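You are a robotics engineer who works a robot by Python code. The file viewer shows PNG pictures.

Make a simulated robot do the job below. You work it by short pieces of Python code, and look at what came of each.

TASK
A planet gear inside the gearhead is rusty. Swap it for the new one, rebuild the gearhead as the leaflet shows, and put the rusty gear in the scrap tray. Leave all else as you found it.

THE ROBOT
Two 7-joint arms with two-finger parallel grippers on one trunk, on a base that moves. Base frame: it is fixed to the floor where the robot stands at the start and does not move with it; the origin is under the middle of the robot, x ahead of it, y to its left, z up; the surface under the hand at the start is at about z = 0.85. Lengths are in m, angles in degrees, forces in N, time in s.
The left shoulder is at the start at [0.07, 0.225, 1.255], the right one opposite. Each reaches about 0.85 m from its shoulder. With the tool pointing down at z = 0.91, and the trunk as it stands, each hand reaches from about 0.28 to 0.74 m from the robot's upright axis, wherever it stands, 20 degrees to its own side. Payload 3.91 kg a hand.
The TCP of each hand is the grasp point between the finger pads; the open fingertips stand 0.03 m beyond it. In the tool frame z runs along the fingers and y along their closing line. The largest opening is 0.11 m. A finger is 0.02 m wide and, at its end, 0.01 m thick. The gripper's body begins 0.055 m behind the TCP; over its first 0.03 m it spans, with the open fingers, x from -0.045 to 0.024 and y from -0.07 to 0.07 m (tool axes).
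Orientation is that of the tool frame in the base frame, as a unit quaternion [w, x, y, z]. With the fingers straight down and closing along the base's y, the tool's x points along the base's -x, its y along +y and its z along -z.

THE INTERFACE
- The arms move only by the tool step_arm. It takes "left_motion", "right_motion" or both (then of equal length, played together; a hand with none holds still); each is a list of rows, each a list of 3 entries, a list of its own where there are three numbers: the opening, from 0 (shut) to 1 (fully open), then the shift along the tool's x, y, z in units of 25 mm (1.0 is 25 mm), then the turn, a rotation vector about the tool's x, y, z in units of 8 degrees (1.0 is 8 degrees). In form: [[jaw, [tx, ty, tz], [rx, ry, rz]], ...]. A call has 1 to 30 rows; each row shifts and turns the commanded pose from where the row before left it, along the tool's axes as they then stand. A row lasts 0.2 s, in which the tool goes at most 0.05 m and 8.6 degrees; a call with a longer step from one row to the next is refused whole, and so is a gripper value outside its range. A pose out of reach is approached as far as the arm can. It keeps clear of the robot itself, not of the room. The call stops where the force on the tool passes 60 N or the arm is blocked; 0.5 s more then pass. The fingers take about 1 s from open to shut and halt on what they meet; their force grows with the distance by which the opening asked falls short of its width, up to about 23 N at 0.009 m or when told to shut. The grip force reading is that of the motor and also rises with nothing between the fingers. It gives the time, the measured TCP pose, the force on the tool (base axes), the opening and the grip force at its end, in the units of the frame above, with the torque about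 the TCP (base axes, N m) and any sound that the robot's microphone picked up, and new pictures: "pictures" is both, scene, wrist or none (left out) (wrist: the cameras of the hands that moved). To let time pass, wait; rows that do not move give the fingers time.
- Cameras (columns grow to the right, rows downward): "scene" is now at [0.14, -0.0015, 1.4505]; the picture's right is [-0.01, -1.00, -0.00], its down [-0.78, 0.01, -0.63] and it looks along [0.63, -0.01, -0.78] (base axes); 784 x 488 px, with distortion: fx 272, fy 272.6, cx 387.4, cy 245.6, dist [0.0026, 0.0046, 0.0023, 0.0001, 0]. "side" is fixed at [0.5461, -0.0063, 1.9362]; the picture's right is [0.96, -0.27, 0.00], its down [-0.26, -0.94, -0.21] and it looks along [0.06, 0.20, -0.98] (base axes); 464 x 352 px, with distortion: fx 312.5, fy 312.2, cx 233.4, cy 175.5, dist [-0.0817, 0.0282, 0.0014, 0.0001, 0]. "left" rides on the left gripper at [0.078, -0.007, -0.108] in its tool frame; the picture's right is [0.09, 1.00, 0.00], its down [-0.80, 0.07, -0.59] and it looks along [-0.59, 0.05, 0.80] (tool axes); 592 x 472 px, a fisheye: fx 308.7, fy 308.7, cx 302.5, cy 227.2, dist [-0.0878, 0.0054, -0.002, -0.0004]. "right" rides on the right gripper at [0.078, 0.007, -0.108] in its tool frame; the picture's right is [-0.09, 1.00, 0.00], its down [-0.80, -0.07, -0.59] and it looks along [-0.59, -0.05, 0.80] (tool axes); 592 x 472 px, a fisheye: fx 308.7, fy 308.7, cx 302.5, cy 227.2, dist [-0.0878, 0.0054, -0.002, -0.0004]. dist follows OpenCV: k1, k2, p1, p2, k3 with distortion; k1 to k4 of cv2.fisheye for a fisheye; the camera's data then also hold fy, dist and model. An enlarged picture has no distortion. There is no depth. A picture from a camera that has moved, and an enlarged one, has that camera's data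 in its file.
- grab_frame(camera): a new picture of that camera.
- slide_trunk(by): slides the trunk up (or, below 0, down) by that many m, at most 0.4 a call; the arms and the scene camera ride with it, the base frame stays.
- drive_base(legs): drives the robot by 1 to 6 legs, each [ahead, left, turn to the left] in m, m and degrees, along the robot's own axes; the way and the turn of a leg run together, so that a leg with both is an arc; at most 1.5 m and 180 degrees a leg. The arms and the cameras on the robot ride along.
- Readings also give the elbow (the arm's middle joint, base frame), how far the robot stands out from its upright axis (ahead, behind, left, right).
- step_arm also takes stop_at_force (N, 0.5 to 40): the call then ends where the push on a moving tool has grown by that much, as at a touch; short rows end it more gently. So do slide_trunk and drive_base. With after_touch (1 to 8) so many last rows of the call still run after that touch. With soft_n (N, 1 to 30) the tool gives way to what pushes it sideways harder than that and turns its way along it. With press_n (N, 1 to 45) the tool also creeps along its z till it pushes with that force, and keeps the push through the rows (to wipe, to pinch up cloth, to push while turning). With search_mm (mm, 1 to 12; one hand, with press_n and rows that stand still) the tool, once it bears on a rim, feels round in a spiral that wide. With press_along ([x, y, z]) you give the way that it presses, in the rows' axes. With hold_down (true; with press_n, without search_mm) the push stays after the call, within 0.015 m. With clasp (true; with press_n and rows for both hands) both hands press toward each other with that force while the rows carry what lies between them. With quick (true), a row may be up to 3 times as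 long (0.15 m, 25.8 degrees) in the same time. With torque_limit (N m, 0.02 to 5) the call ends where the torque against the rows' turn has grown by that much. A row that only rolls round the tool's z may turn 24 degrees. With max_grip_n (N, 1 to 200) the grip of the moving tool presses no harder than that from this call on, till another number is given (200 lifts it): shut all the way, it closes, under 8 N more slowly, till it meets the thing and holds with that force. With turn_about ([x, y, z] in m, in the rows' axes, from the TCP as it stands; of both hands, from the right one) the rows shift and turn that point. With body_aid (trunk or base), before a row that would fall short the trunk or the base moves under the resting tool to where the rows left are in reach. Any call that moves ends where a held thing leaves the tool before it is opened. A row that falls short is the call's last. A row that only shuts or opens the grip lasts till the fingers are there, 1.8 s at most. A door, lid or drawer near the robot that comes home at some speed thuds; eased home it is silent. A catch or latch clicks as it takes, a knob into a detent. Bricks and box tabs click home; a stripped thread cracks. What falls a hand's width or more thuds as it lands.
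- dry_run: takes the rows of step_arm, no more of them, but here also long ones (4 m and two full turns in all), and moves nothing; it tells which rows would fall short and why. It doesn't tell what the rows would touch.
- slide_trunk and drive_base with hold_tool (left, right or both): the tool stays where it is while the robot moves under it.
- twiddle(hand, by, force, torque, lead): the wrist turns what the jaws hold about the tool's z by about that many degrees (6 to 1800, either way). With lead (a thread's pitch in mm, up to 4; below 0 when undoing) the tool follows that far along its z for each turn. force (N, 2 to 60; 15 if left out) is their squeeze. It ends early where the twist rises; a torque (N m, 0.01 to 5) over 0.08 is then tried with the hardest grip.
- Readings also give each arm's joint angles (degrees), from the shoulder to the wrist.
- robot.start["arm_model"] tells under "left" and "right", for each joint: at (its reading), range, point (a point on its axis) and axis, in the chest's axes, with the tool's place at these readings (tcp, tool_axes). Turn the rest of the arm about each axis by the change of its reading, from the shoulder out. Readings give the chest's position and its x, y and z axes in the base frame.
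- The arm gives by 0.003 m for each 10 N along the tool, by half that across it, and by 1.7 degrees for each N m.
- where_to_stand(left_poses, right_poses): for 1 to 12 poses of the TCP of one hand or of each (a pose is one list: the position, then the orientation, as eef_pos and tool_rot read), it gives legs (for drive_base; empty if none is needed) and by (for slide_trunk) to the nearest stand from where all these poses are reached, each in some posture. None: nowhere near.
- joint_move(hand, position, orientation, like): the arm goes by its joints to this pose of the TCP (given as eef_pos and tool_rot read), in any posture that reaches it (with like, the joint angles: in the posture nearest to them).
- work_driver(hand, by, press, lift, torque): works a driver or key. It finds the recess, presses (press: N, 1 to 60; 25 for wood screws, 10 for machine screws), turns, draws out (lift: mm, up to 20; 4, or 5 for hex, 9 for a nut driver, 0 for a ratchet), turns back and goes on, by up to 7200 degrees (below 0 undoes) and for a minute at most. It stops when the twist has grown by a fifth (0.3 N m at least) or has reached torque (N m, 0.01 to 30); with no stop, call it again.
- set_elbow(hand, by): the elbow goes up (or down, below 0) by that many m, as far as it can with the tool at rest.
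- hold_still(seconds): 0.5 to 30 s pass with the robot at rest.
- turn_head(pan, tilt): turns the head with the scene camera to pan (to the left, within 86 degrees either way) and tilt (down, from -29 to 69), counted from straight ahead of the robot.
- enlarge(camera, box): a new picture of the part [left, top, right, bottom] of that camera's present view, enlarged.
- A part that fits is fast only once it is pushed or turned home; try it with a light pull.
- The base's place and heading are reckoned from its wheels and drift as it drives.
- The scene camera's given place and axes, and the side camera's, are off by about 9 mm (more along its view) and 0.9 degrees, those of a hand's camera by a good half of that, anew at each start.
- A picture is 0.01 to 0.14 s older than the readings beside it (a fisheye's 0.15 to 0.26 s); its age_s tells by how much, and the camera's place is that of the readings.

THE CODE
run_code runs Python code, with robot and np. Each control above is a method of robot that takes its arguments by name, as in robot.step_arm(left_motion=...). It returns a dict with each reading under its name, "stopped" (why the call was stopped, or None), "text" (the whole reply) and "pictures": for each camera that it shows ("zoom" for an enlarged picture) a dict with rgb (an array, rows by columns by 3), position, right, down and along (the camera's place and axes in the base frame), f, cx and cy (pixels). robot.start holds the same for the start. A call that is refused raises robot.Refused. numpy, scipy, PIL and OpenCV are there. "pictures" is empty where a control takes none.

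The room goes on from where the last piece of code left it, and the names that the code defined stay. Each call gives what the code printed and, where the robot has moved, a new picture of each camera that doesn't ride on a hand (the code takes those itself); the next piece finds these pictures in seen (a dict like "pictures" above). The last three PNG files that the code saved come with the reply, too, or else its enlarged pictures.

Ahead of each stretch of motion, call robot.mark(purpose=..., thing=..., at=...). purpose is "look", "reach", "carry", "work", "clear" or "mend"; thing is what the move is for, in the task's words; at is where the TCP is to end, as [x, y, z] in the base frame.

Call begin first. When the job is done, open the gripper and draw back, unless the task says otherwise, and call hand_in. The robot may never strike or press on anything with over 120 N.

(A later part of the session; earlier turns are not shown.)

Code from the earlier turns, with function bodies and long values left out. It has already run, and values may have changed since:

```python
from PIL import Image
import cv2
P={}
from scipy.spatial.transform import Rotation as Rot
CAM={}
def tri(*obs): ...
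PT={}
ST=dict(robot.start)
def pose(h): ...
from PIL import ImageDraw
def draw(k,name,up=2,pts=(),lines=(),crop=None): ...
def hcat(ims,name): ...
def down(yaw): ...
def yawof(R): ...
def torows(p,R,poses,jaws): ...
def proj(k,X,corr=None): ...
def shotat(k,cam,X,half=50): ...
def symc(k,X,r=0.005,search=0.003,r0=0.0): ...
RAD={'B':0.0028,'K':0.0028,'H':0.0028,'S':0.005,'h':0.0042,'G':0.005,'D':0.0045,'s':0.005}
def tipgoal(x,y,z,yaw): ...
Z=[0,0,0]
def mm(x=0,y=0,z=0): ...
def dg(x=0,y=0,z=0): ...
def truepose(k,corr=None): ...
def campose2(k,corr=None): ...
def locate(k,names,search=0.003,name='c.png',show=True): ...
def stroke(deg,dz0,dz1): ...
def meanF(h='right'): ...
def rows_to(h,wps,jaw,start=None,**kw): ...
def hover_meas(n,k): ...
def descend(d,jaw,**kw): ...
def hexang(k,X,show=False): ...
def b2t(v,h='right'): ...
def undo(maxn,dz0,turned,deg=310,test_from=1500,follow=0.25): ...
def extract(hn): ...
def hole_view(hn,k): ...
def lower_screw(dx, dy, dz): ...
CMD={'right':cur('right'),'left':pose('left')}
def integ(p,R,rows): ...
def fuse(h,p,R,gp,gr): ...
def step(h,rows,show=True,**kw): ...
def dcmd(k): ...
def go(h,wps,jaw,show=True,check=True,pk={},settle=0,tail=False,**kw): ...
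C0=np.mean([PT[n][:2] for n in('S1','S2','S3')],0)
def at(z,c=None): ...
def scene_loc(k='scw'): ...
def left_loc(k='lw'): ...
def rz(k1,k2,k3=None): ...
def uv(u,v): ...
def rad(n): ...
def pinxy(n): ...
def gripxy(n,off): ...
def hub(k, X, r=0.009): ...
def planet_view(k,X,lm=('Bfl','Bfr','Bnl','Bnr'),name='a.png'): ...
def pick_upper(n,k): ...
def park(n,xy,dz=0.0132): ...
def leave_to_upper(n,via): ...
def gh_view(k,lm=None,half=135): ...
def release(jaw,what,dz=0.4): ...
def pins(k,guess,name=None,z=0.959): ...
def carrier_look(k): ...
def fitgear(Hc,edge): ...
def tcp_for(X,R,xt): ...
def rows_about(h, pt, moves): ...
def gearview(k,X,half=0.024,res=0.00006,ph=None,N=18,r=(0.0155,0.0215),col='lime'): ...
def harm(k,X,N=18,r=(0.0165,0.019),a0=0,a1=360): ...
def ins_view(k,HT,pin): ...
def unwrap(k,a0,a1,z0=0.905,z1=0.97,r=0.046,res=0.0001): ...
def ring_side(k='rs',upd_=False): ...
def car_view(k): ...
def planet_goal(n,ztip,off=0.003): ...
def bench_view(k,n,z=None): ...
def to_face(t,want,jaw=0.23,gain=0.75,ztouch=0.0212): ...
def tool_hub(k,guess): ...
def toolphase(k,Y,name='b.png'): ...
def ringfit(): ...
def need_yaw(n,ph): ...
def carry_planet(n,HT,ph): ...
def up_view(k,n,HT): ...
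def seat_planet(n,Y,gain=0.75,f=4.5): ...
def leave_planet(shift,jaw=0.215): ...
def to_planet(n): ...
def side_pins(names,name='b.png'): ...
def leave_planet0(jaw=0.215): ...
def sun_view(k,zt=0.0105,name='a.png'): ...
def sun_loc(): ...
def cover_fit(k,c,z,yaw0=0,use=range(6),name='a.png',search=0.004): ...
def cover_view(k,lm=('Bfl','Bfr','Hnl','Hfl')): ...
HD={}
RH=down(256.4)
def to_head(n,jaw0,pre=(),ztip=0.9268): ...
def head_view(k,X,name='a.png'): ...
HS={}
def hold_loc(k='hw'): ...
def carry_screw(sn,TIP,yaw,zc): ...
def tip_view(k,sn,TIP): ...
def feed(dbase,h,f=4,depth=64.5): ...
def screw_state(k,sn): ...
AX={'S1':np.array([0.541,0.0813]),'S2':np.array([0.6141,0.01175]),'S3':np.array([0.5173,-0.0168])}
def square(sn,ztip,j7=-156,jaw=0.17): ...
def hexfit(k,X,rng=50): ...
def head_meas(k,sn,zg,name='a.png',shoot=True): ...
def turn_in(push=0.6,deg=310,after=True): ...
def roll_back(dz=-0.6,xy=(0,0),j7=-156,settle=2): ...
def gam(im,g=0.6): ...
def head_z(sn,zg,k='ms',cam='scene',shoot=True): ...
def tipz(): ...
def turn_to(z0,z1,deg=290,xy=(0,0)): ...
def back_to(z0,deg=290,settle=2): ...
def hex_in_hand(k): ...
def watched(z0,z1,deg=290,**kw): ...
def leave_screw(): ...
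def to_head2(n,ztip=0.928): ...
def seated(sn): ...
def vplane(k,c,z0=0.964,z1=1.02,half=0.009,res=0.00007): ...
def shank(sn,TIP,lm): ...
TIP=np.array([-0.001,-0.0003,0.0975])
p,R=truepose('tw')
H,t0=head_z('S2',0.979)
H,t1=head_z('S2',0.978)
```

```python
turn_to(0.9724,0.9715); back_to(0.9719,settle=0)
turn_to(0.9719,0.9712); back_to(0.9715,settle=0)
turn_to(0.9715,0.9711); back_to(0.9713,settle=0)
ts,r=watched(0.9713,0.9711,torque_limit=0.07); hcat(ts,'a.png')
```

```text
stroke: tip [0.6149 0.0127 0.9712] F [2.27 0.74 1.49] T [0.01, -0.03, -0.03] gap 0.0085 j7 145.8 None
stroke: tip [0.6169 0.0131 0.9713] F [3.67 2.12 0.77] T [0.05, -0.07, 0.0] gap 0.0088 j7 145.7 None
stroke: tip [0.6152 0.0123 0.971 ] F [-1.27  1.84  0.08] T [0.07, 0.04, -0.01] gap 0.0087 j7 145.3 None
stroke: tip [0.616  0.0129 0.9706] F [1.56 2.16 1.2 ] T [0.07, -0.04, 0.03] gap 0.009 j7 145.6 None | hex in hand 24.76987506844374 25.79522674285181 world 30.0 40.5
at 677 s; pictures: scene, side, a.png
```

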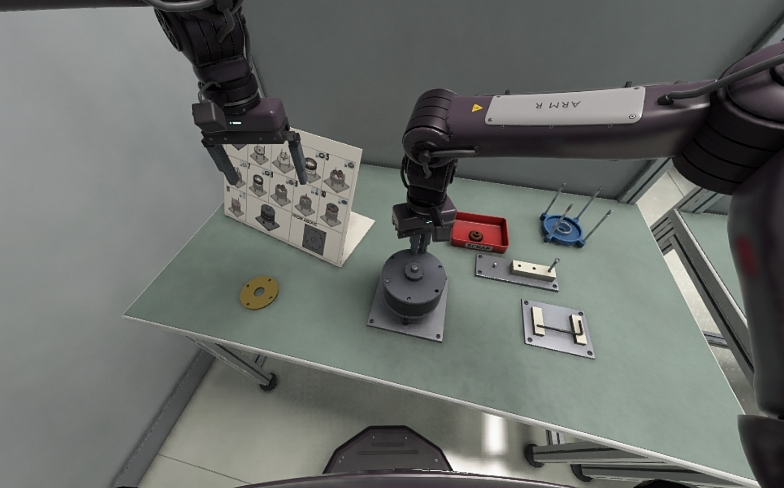

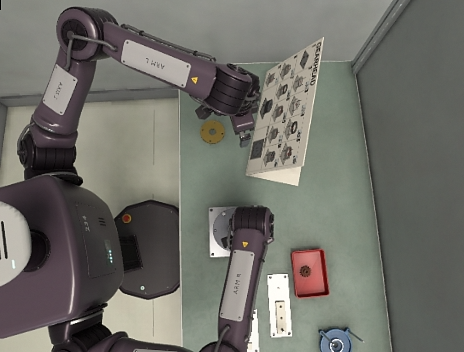

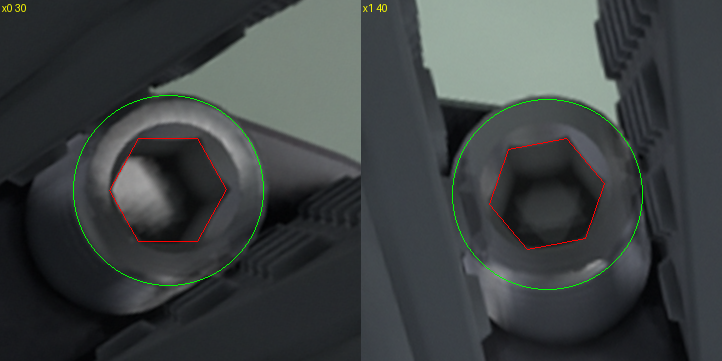

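```python
back_to(0.9713,settle=0)
ts,r=watched(0.9713,0.9712,torque_limit=0.07); hcat(ts,'a.png')
```

```text
stroke: tip [0.6154 0.0114 0.9698] F [0.02 0.51 1.94] T [-0.01, 0.04, -0.01] gap 0.0089 j7 -116.3 stopped in row 3 (right hand): the torque grew by the amount asked; the commanded pose is now the measured one | hex in hand 35.26998795733684 39.90902323638028 world 40.5 22.5
at 684 s; pictures: scene, side, a.png
```

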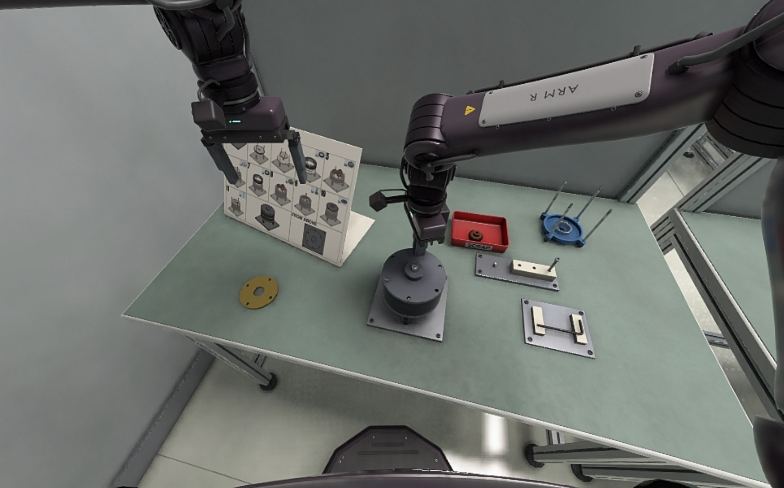

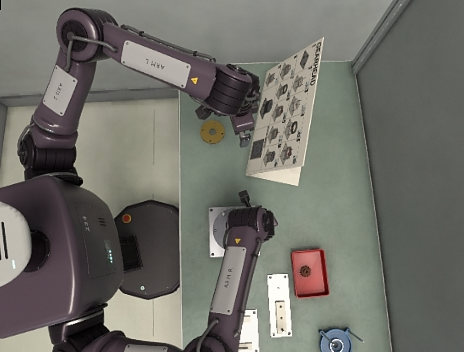

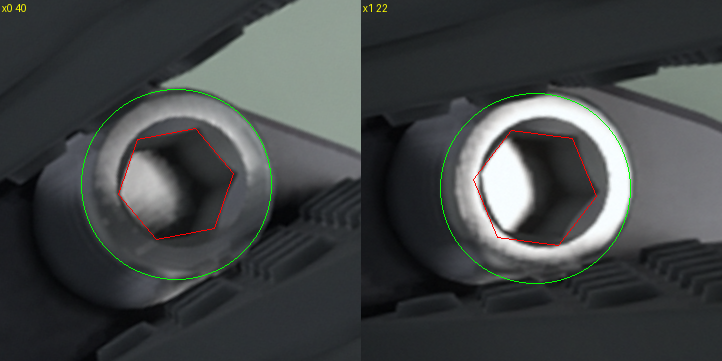

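```python
def snug(seq,dz=0):
    r=step('right',[[0,mm(z=dz if i==0 else 0),dg(z=a)] for i,a in enumerate(seq)],show=False); a1,w1,t=hex_in_hand('x1')
    print('turned',sum(seq),'T',ST['right_wrist_torque'],'F',ST['right_ft_force'],'j7',ST['right_joint angles'][6],'hex in hand',round(a1,1),'world',w1,r['stopped']); return t
ts=[snug((5,10,12,12,7),dz=-0.4)]; ts.append(snug((5,10,12,12,7))); hcat(ts,'a.png')
```

```text
turned 46 T [0.03, -0.06, 0.04] F [1.5, 0.8, 0.9] j7 -73.8 hex in hand 3.3 world 0.0 None
turned 46 T [-0.05, -0.02, 0.02] F [1.4, -0.9, 0.8] j7 -29.2 hex in hand 17.8 world 28.5 None
at 687 s; pictures: scene, side, a.png
```

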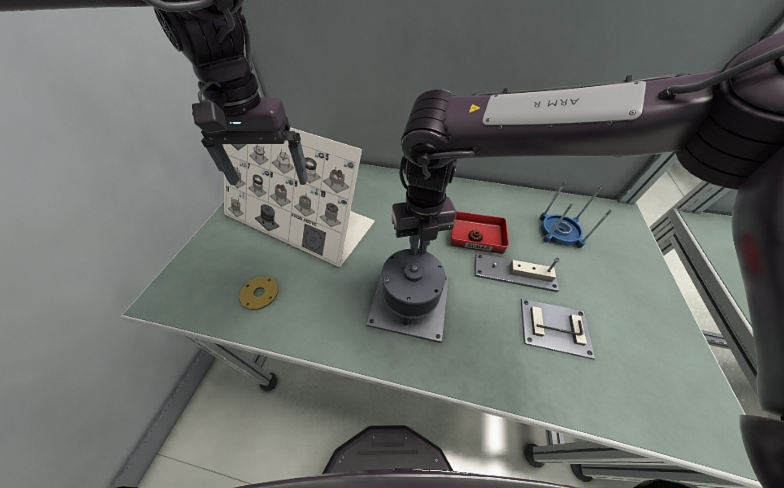

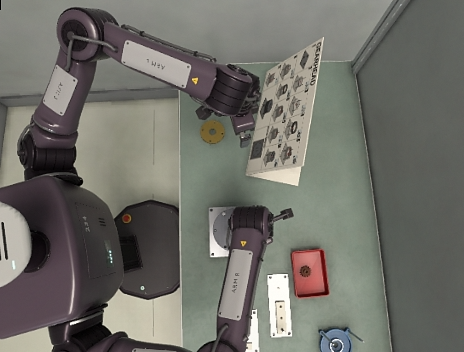

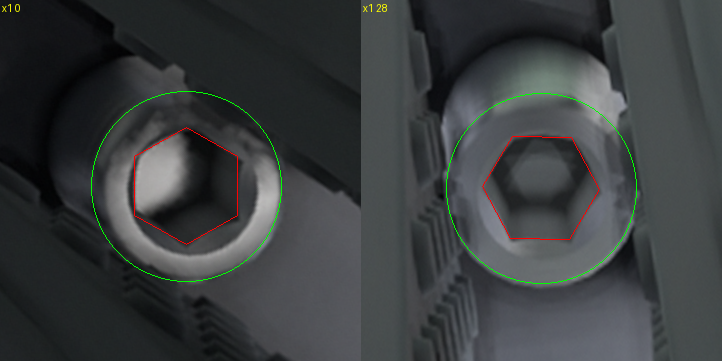

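```python
ts=[snug((6,14,16,14,6))]; ts.append(snug((6,14,16,14,6))); hcat(ts,'a.png')
```

```text
turned 56 T [-0.03, 0.04, 0.07] F [0.1, 2.1, -0.6] j7 25.7 hex in hand 6.5 world 21.0 None
turned 56 T [-0.01, 0.12, 0.03] F [-1.5, -0.8, -0.8] j7 82.2 hex in hand 59.3 world 18.0 None
at 689 s; pictures: scene, side, a.png
```

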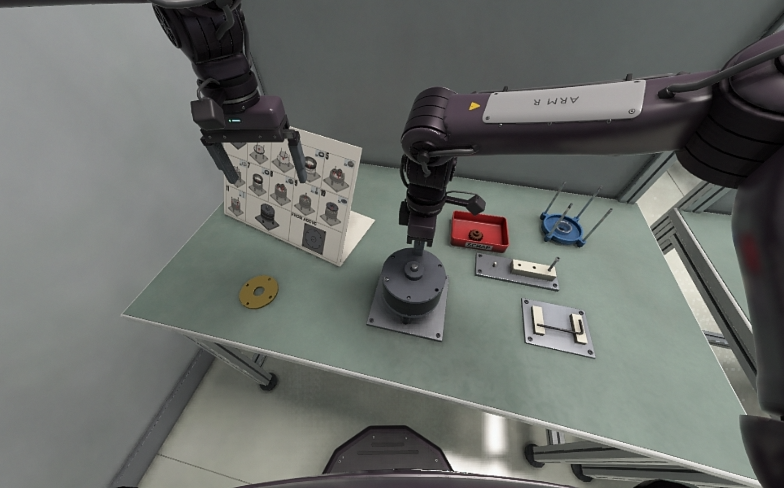

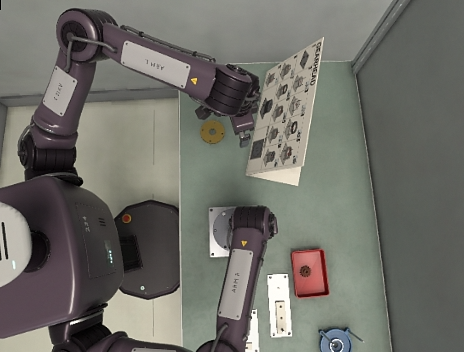

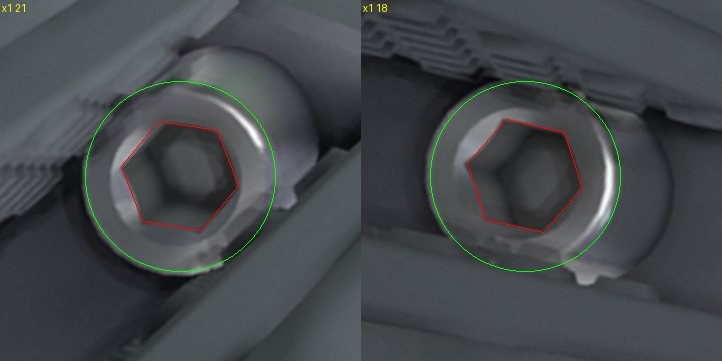

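```python
tiles=[]
for k in ['r3','r4','r5','r6','r7','r8','r9','r10','r11','r12','h2','g2','g2b','g2c','g2d','g2e','h1','g1','g1b']:
    if CAM.get(k)!='right': continue
    p,R=truepose(k); tip=p+R[:,2]*.03; sn=min(AX,key=lambda n:np.linalg.norm(AX[n]-tip[:2]))
    try:
        Y,a,t=hexfit(k,np.r_[AX[sn],0.9755],50)
    except Exception as e: print(k,e); continue
    print(k,sn,'tip z %.4f'%tip[2],'yaw %.1f'%yawof(R),'hex',a,'f',round(P[k]['f'])); tiles.append(t.resize((250,250)))
rows=[tiles[i:i+7] for i in range(0,len(tiles),7)]
o=Image.new('RGB',(1750,250*len(rows)))
for j,rw in enumerate(rows):
    for i,t in enumerate(rw): o.paste(t,(250*i,250*j))
o.save('a.png')
```

```text
r3 S3 tip z 0.9922 yaw 134.8 hex 52.5 f 640
r4 S3 tip z 0.9712 yaw 135.0 hex 51.0 f 1747
r5 S3 tip z 0.9711 yaw 135.0 hex 51.0 f 2208
r6 S3 tip z 0.9711 yaw 154.9 hex 10.5 f 2208
r7 S3 tip z 0.9737 yaw -24.6 hex 10.5 f 2201
r8 S3 tip z 0.9720 yaw 19.3 hex 12.0 f 2205
r9 S3 tip z 0.9711 yaw 19.2 hex 12.0 f 2201
r10 S3 tip z 0.9724 yaw -24.6 hex 30.0 f 2201
r11 S3 tip z 0.9747 yaw -24.6 hex 52.5 f 2193
r12 S3 tip z 0.9748 yaw -24.7 hex 54.0 f 2193
h2 S2 tip z 0.9865 yaw 149.9 hex 52.5 f 1927
g2 S2 tip z 0.9702 yaw 149.9 hex 52.5 f 2208
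g2b S2 tip z 0.9704 yaw 149.9 hex 52.5 f 2208
g2c S2 tip z 0.9703 yaw 169.6 hex 55.5 f 2208
g2d S2 tip z 0.9709 yaw -159.9 hex 15.0 f 2208
g2e S2 tip z 0.9707 yaw -40.1 hex 10.5 f 2208
h1 S1 tip z 0.9725 yaw 150.3 hex 52.5 f 1936
g1 S1 tip z 0.9708 yaw 150.2 hex 52.5 f 2205
g1b S1 tip z 0.9706 yaw -170.2 hex 7.5 f 2205
at 689 s; pictures: a.png
```

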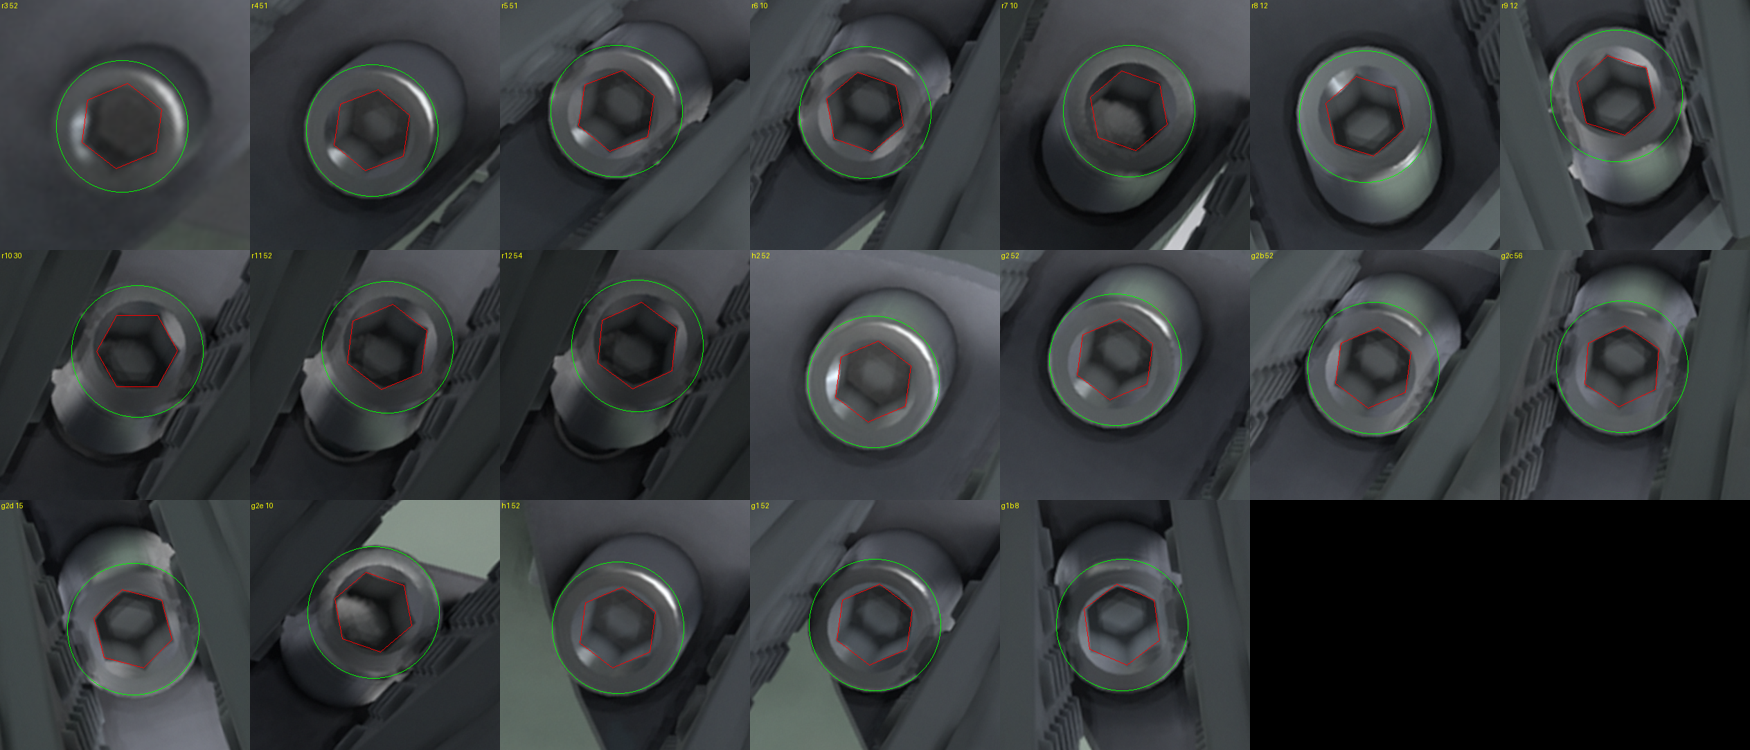

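```python
shotat('h_sd','side',np.r_[PT['h3'][:2],0.92],12); shotat('h_sc','scene',np.r_[PT['h3'][:2],0.91],24); scene_loc()
def vplane2(k,c,z0,z1,bands,half=0.011,res=0.00007):
    o,_=campose2(k); d=c[:2]-o[:2]; d/=np.linalg.norm(d); u=np.array([d[1],-d[0]])
    s=np.arange(-half,half,res); zs=np.arange(z1,z0,-res); S,ZZ=np.meshgrid(s,zs)
    uv=proj(k,np.stack([c[0]+S*u[0],c[1]+S*u[1],ZZ],-1)).astype('float32'); im=cv2.remap(P[k]['rgb'],uv[...,0],uv[...,1],cv2.INTER_CUBIC)
    g=cv2.GaussianBlur(np.log(im.astype(float).mean(2)+15),(0,0),1.5); gx=np.abs(cv2.Sobel(g,cv2.CV_64F,1,0)); out=[]
    t=Image.fromarray(im); dr=ImageDraw.Draw(t); w=int(round(0.003/res))
    for za,zb in bands:
        pr=np.sqrt(gx[(zs>za)&(zs<zb)].mean(0)); sc=pr[:-2*w]+pr[2*w:]; i=sc.argmax()+w; out.append(s[i]*1000)
        for j in(i-w,i+w): dr.line([j,(z1-za)/res,j,(z1-zb)/res],fill='lime')
    n=len(s)//2; dr.line([n,0,n,t.height],fill='red'); return u,out,t
res=[vplane2(k,PT['h3'],0.875,0.945,((0.888,0.893),(0.908,0.913))) for k in('h_sc','h_sd')]
for u,o,t in res: print(u,o)
hcat([x[2] for x in res],'a.png')
a=symc('h_sd',HD['h3'],0.005,0.003); b=symc('h_sc',HD['h3'],0.005,0.003); X=tri(('h_sd',*proj('h_sd',a),1),('h_sc',*proj('h_sc',b),1)); print(X,HD['h3'])
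```

```text
locate scw corr [-0.2  0.  -0.1] [-0.01  0.03  0.04] Bnl:0.3 Bnr:0.3 Hnl:0.1 Hfl:0.4 Hnr:0.1 Kfl:0.1
[-0.7377 -0.6751] [np.float64(-0.3599999999999055), np.float64(-0.8499999999999098)]
[-0.971  -0.2389] [np.float64(0.4100000000001013), np.float64(2.090000000000116)]
[ 0.6166 -0.3136  0.9334] [ 0.6166 -0.3137  0.9334]
at 689 s; pictures: a.png
```

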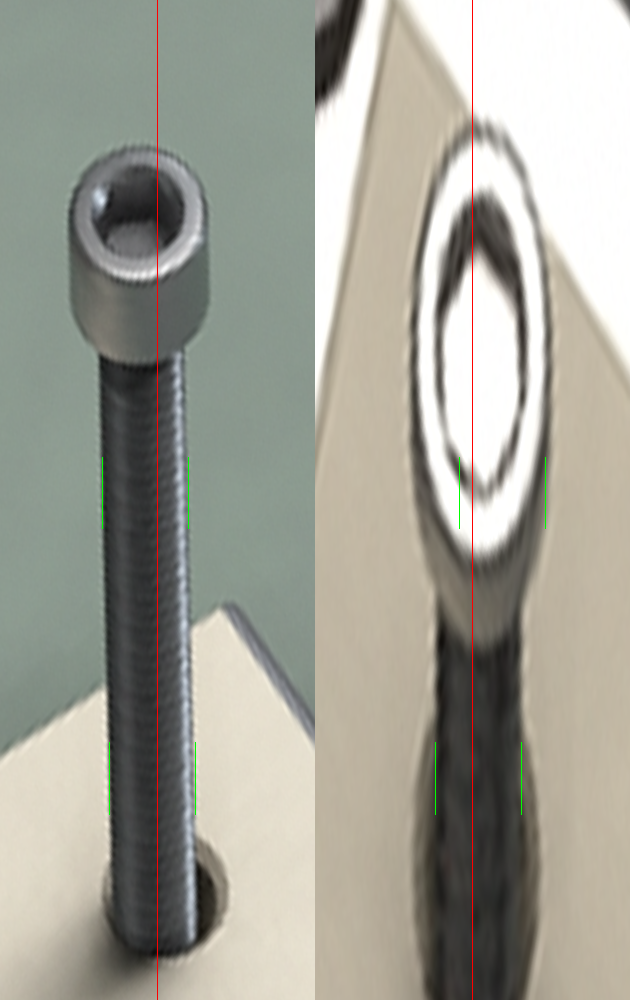

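```python
leave_screw()
RH3=Rot.from_rotvec([-3.05,-1.1,0],degrees=True).as_matrix()@RH; H=HD['h3']; g=tcp_for(H,RH3,[0,0,0.0235])
p,R=CMD['right']; robot.mark(purpose='reach',thing='cover screw',at=list(g))
y0=yawof(R); y0+=360*round((172-ST['right_joint angles'][6]-y0)/360); yy=lambda s:down(y0+(256.4-y0)*s); a=p[:2]; b=g[:2]
r=go('right',[(np.r_[a,1.035],yy(0.08)),(np.r_[a+(b-a)*0.45,1.045],yy(0.5)),(np.r_[a+(b-a)*0.96,1.015],yy(0.97)),(g-RH3[:,2]*0.028,RH3),(g,RH3)],([0,0.3,0.7,1],[0.17,0.17,0.24,0.24]),tail=True,settle=2)
t=head_view('hz',HD['h3'])
hcat(seated('S2'),'b.png')
```

```text
t=698.2 right tip [ 0.6192 -0.3129  0.9277] yaw -103.5 z [ 0.0152 -0.0516 -0.9986] gap 0.0269 gf 0.1 F [0.6, -1.0, 0.3] T [-0.01, 0.03, -0.01] q [ 112   56 -129   88  -71   10 -137]
  > left_mean force: [0.11, 0.28, 0.32]
  > right_mean force: [0.22, -0.09, -0.11]
   cmd tip [ 0.6172 -0.3139  0.927 ] z [ 0.0183 -0.0528 -0.9984] yaw -103.6
head in tool [-3.2184 -3.162  24.434 ] reading error [1.4 1.4 0. ]
S2 head top [0.6143 0.0116 0.9744] hex 18.0
at 698 s; pictures: scene, side, a.png, b.png
```

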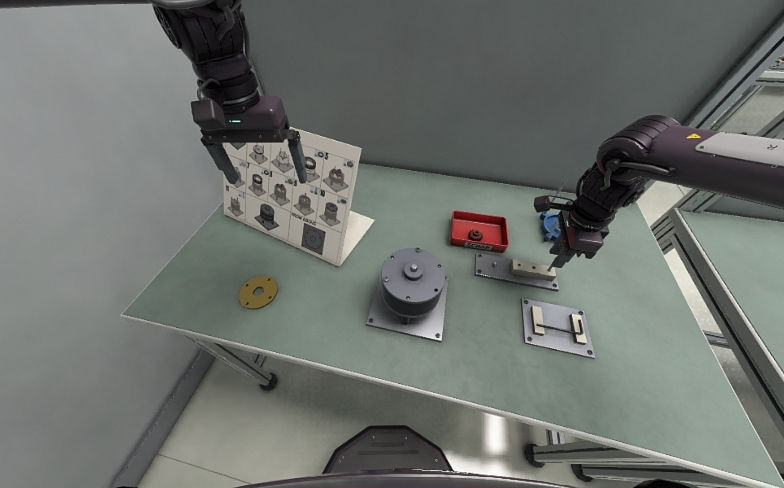

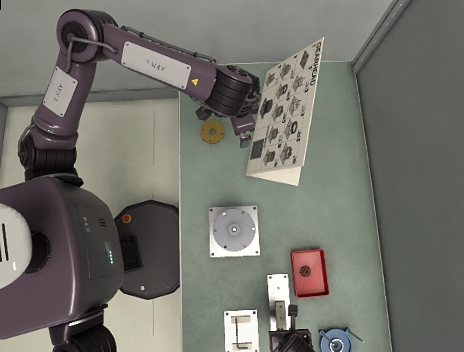

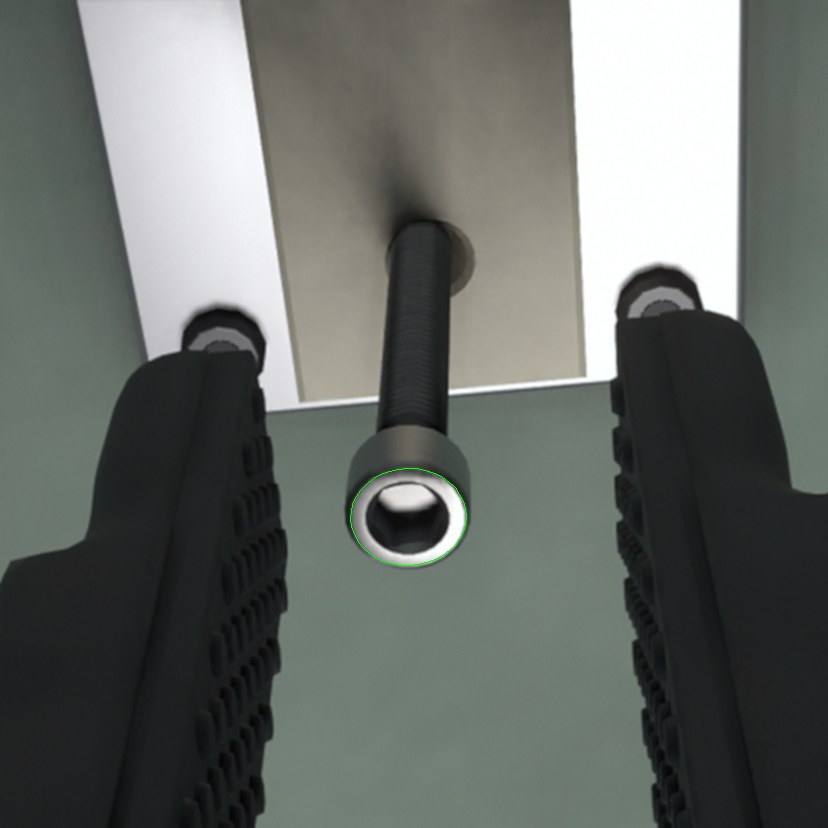

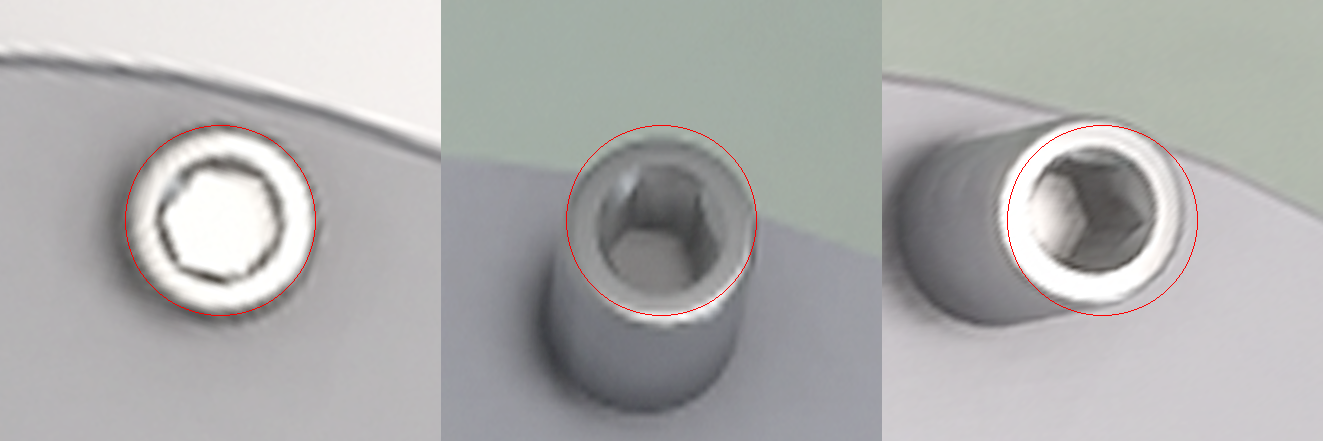

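```python
r=step('right',[[0.22,mm(-1.4,-1.5,0.5),Z],[0.19,mm(-0.9,-1.0,0.3),Z],[0.16,Z,Z],[0.15,Z,Z],[0,Z,Z],[0,Z,Z]])
t=head_view('hz',HD['h3'])
```

```text
t=700.4 right tip [ 0.6158 -0.3155  0.9278] yaw -103.5 z [ 0.0152 -0.0516 -0.9986] gap 0.0091 gf 22.6 F [-0.2, -0.1, -0.5] T [0.0, -0.02, -0.01] q [ 113   56 -129   88  -71   10 -137]
  > left_mean force: [-0.07, -0.03, 0.02]
  > right_mean force: [0.13, 0.04, -0.02]
   cmd tip [ 0.6144 -0.3156  0.9264] z [ 0.0179 -0.0527 -0.9984] yaw -103.6
head in tool [-0.7685 -0.2544 24.498 ] reading error [1.4 2.3 0. ]
at 700 s; pictures: scene, side, a.png
```

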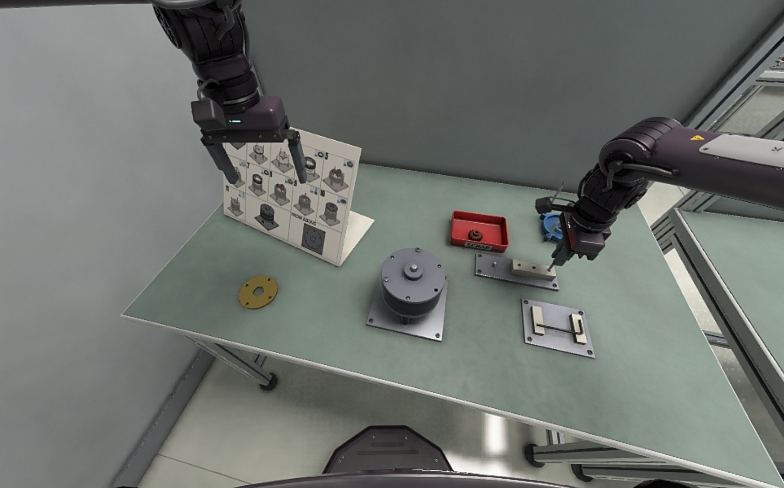

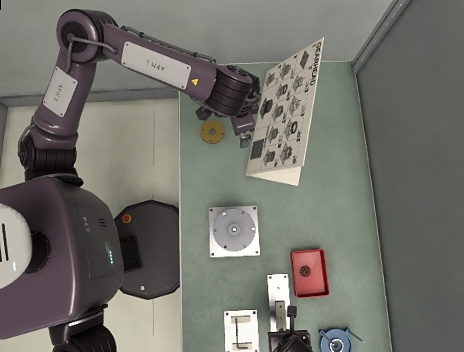

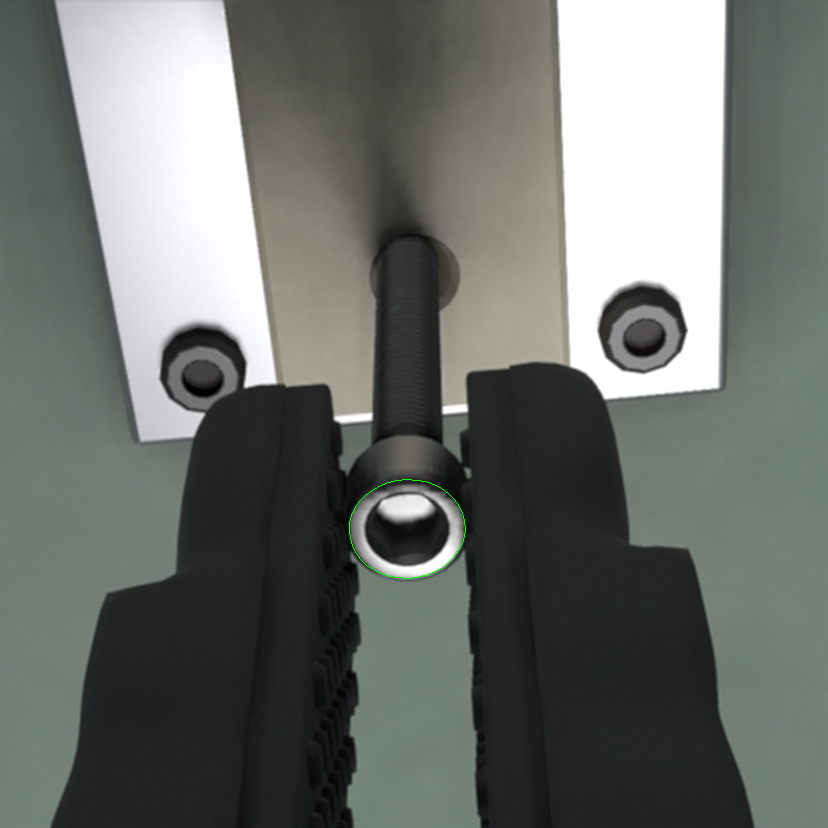

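```python
TIP=np.array([-0.0005,-0.0002,0.0995]); HEAD=np.array([-0.0005,-0.0002,0.024])
r=carry_screw('S3',TIP,310,1.06)
PT['E2']=np.array([0.6143,0.0116,0.9745])
sk=shank('S3',TIP,['Bnl','Bnr','Bfl','E1','E2'])
```

```text
None [0.1, 0.0, -0.3]
t=706.6 right tip [ 0.5165 -0.0157  1.0437] yaw -49.9 z [ 0.0018 -0.0008 -1.    ] gap 0.0091 gf 23.6 F [-0.4, 0.1, 0.2] T [0.03, -0.01, 0.01] q [ 129   29 -117  118  -68   26 -134]
  > left_mean force: [-0.08, -0.2, -0.1]
  > right_mean force: [0.08, 0.06, 0.07]
   cmd tip [ 0.5174 -0.0163  1.0449] z [ 0.0002 -0.0001 -1.    ] yaw -50.0
locate tw corr [0.7 0.1 0.7] [ 0.06 -0.01 -0.06] Bnl:0.3 Bnr:0.4 Bfl:8.7 E1:0.5 E2:0.7 tip [ 0.5171 -0.0156  1.0444] z [ 0.0021  0.0003 -1.    ]
true-cmd (tip) mm [-0.3  0.6 -0.5] rot [ 0.02 -0.11  0.02]
model tip - hole [-0.2288  0.7138  4.8725]
tr [-0.8164 -0.5774] [np.float64(-0.8099999999999271), np.float64(-0.5999999999999253)]
ts [-0.3495 -0.9369] [np.float64(-0.17999999999992156), np.float64(-0.17999999999992156)]
tl [-0.9916  0.1294] [np.float64(0.450000000000084), np.float64(0.7300000000000865)]
shank offset at 0.983 [-0.0721  0.605 ] at 1.000 [-0.3585  0.6922] [0.4908 0.442 ]
at 707 s; pictures: scene, side, a.png
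```

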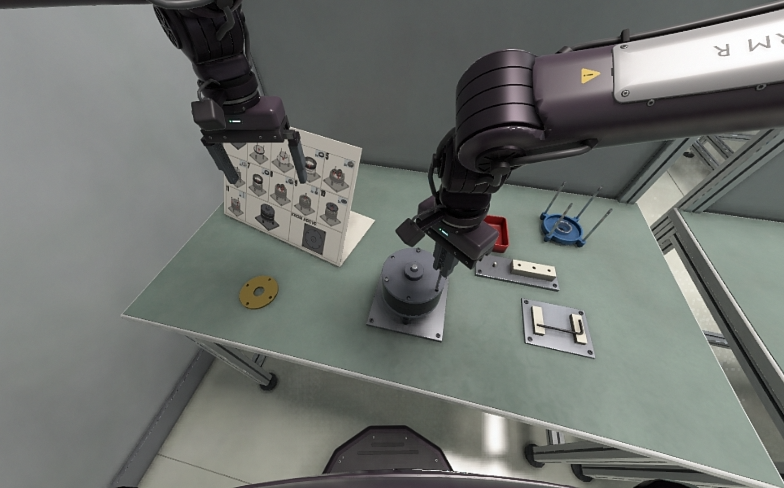

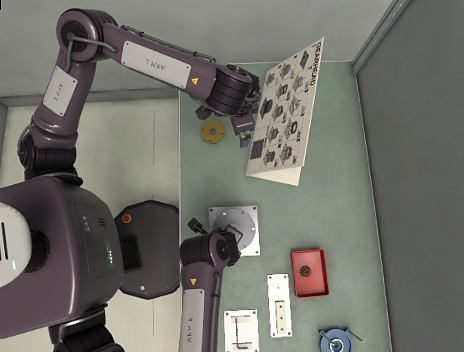

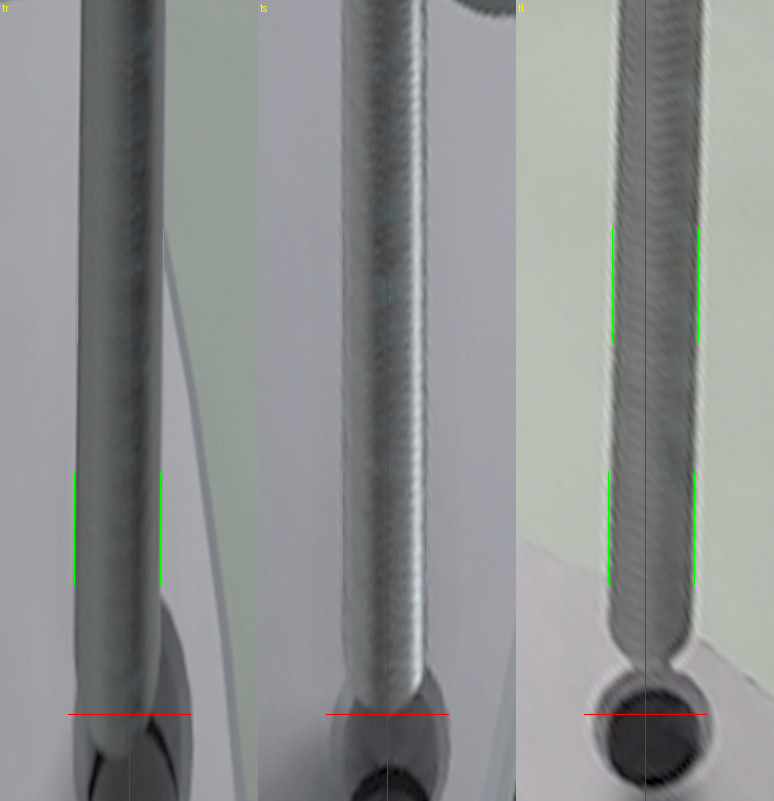

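```python
mv=[(0,[0,-0.0002,-0.0005],[0,0.3,0]),(0,[0,-0.0001,-0.001],[0,0.25,0])]+[(0,[0,0,-0.0015],Z)]*4+[(0,[0,0,-0.00458],Z)]*13+[(0,[0,0,-0.0014],Z)]*5+[(0,Z,Z)]
r=step('right',rows_about('right',HEAD,mv),stop_at_force=4.5)
screw_state('t','S3')
```

```text
t=712.0 right tip [ 0.5172 -0.0183  0.9726] yaw -50.0 z [-0.0089 -0.0002 -1.    ] gap 0.0091 gf 23.5 F [-0.2, -1.1, -1.1] T [0.01, -0.03, 0.01] q [ 120   27 -122  117  -63   17 -134]
  > stopped in row 24 (right hand): the force on the tool changed by as much as was asked; the commanded pose now lies on the row's line, as far along as the tool got
   cmd tip [ 0.5174 -0.0166  0.9726] z [-0.0094 -0.0001 -1.    ] yaw -50.0
locate tw corr [ 0.4  0.8 -0.2] [ 0.06 -0.03 -0.04] Bnl:0.8 Bnr:0.2 Bfl:6.6 Bfr:5.8 Q1:12.0 Q2:16.3 tip [ 0.5177 -0.0175  0.9724] z [-0.0084  0.0008 -1.    ]
true-cmd (tip) mm [ 0.3 -0.9 -0.2] rot [ 0.05 -0.06 -0.  ]
axis at tip - hole [-0.0067 -0.6402]
at 712 s; pictures: scene, side, a.png
```

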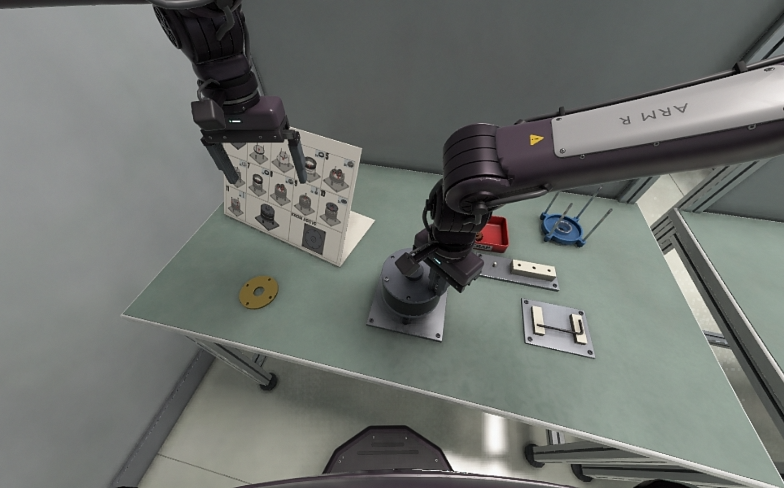

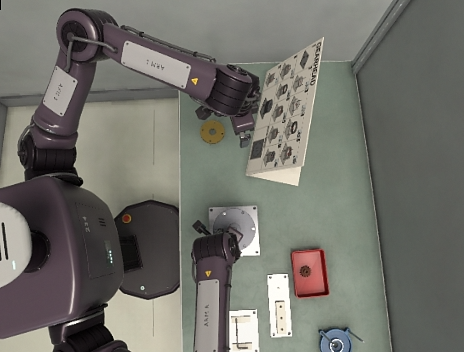

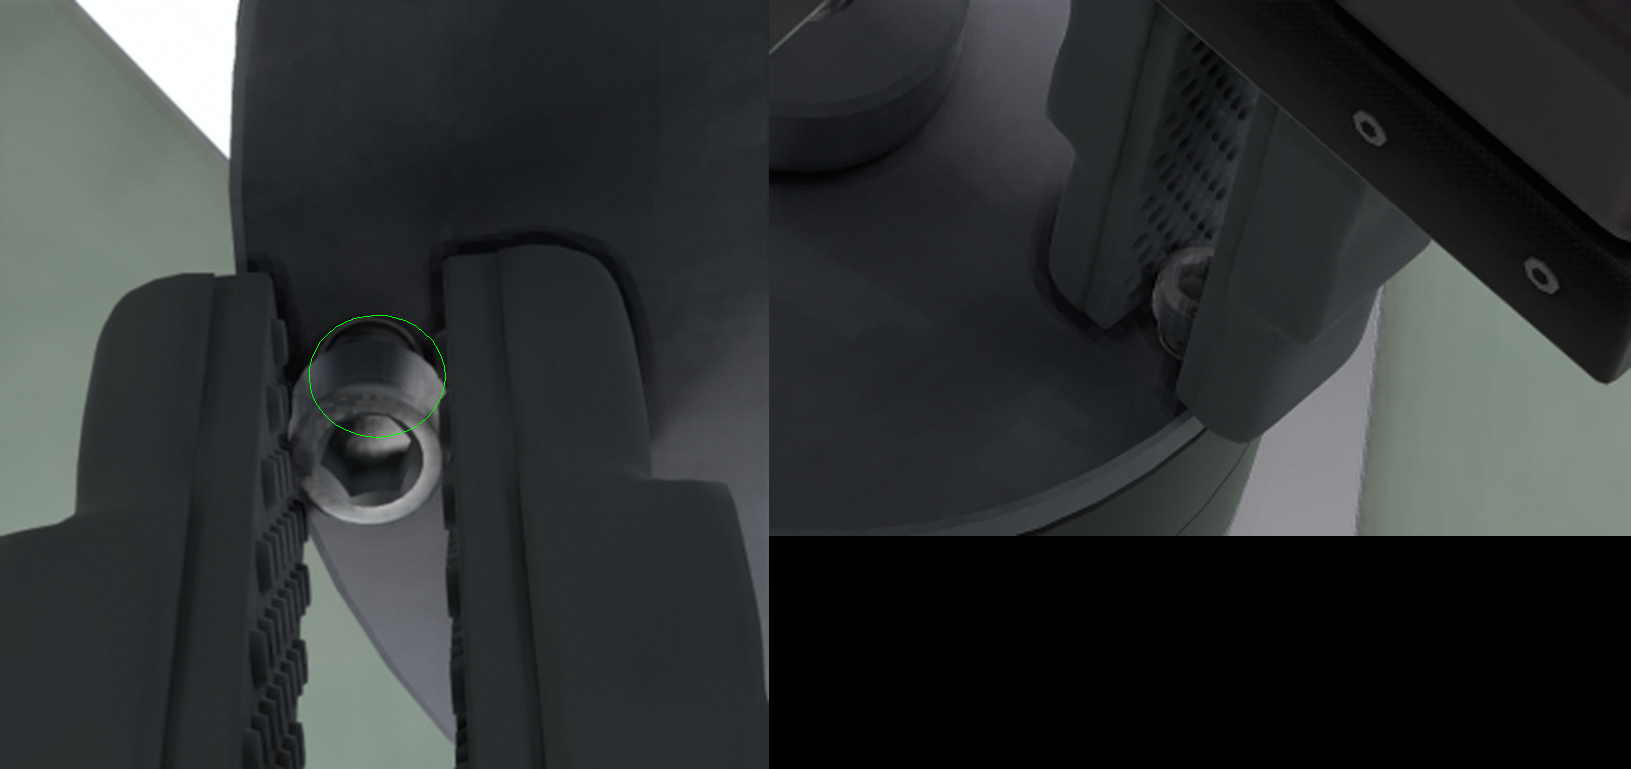

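```python
robot.mark(purpose='work',thing='cover screw',at=[*AX['S3'],1.001])
H,t0=head_z('S3',0.979); shotat('m0','right',np.r_[AX['S3'],0.976],30)
p,R=CMD['right']; g=tipgoal(*AX['S3'],0.9719,yawof(R))
r=step('right',torows(p,R,[g],[0])+stroke(290,0.3,0.5)+[[0,Z,Z]]*2,show=False); print(pose('right')[0],meanF(),r['stopped'])
back_to(0.9732,settle=0)
turn_to(0.9732,0.9717); back_to(0.9724,settle=1)
shotat('m1','right',np.r_[AX['S3'],0.976],30); H,t1=head_z('S3',0.978)
hcat([gam(draw('m0',None,1)),gam(draw('m1',None,1))],'a.png'); hcat([t0,t1],'b.png'); print(ST['right_joint angles'])
```

```text
locate scw corr [-0.1 -0.  -0.1] [-0.01  0.04  0.04] Bnl:0.4 Bnr:0.3 Hnl:6.8 Hfl:0.2 Hnr:0.2 Kfl:0.0
scene head [ 0.5172 -0.0172  0.979 ]
[ 0.5166 -0.0167  1.0008] [ 4.45  1.62 -2.01] None
stroke: tip [ 0.5158 -0.0166  0.9736] F [ 1.85 -0.73  1.64] T [-0.03, -0.05, -0.04] gap 0.0089 j7 153.8 None
locate scw corr [-0.2  0.  -0.1] [-0.01  0.04  0.03] Bnl:0.3 Bnr:0.4 Hnl:6.6 Hfl:0.2 Hnr:0.1 Kfl:0.3
scene head [ 0.5172 -0.0171  0.978 ]
[127.6, 22.6, -130.2, 118.4, -53.5, 19.4, -130.6]
at 729 s; pictures: scene, side, a.png, b.png
```

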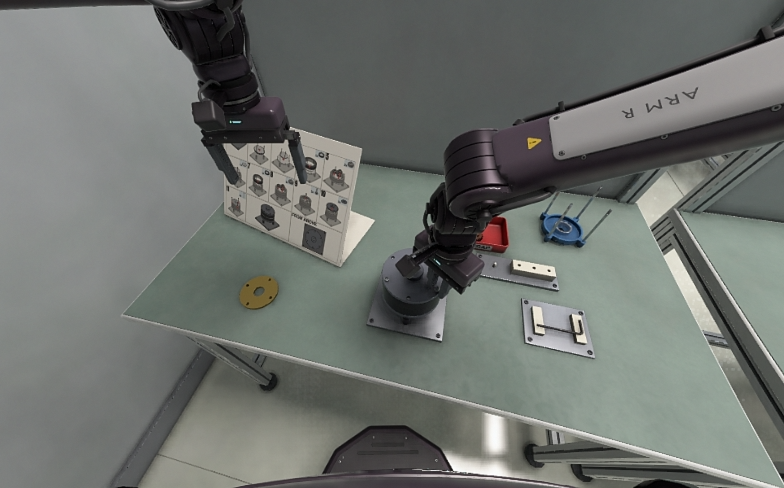

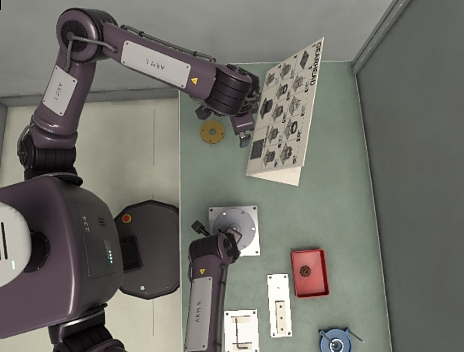

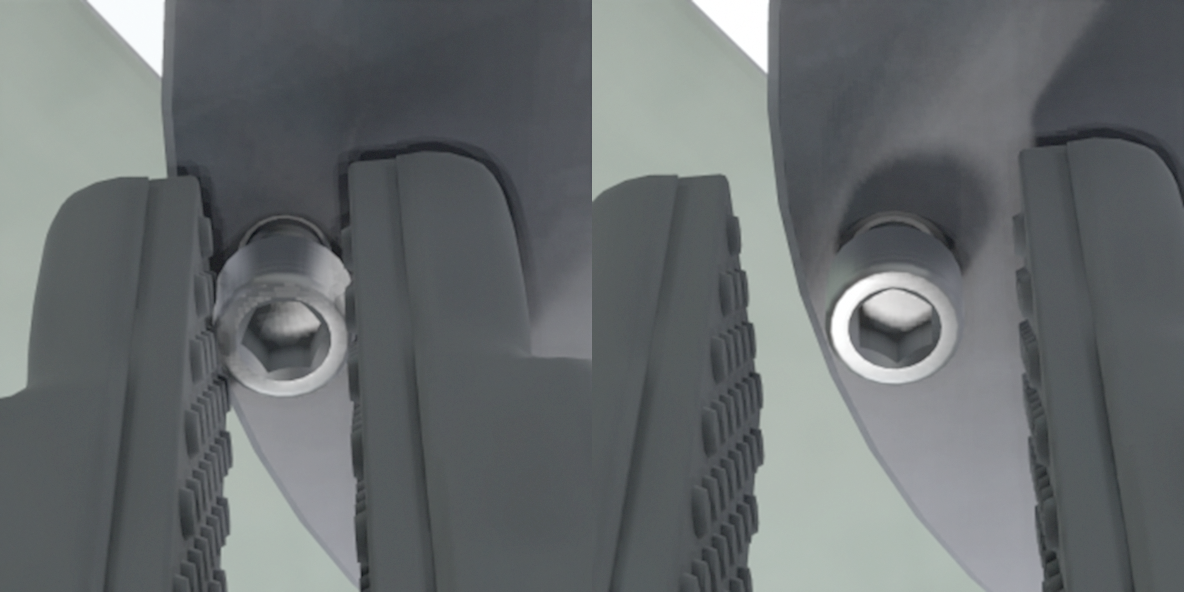

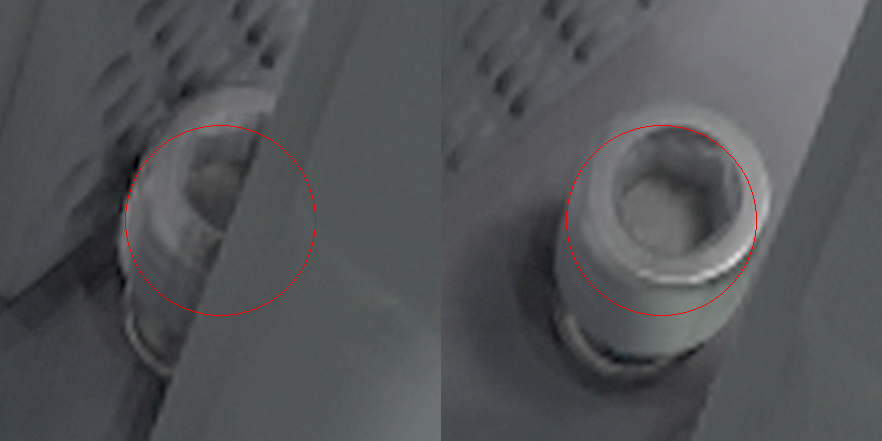

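```python
d=b2t([0.4,0,0])
turn_to(0.9724,0.9715,xy=tuple(d[:2])); back_to(0.9719,settle=0)
turn_to(0.9719,0.9712); back_to(0.9715,settle=0)
turn_to(0.9715,0.9711); back_to(0.9713,settle=0)
ts,r=watched(0.9713,0.9711,torque_limit=0.07); hcat(ts,'a.png')
```

```text
stroke: tip [ 0.5172 -0.0164  0.9734] F [0.8  1.74 1.3 ] T [0.02, 0.0, -0.02] gap 0.0084 j7 153.5 None
stroke: tip [ 0.5185 -0.0163  0.9715] F [1.77 1.47 1.66] T [0.04, -0.03, 0.01] gap 0.0084 j7 153.4 None
stroke: tip [ 0.5158 -0.0182  0.9694] F [-2.36 -0.06  0.59] T [0.05, 0.03, 0.0] gap 0.0087 j7 153.2 None
stroke: tip [ 0.5176 -0.0158  0.9708] F [ 1.5  2.  -0.2] T [-0.03, -0.06, 0.02] gap 0.0087 j7 153.2 None | hex in hand 22.79835728349508 20.351490357743224 world 33.0 40.5
at 759 s; pictures: scene, side, a.png
```

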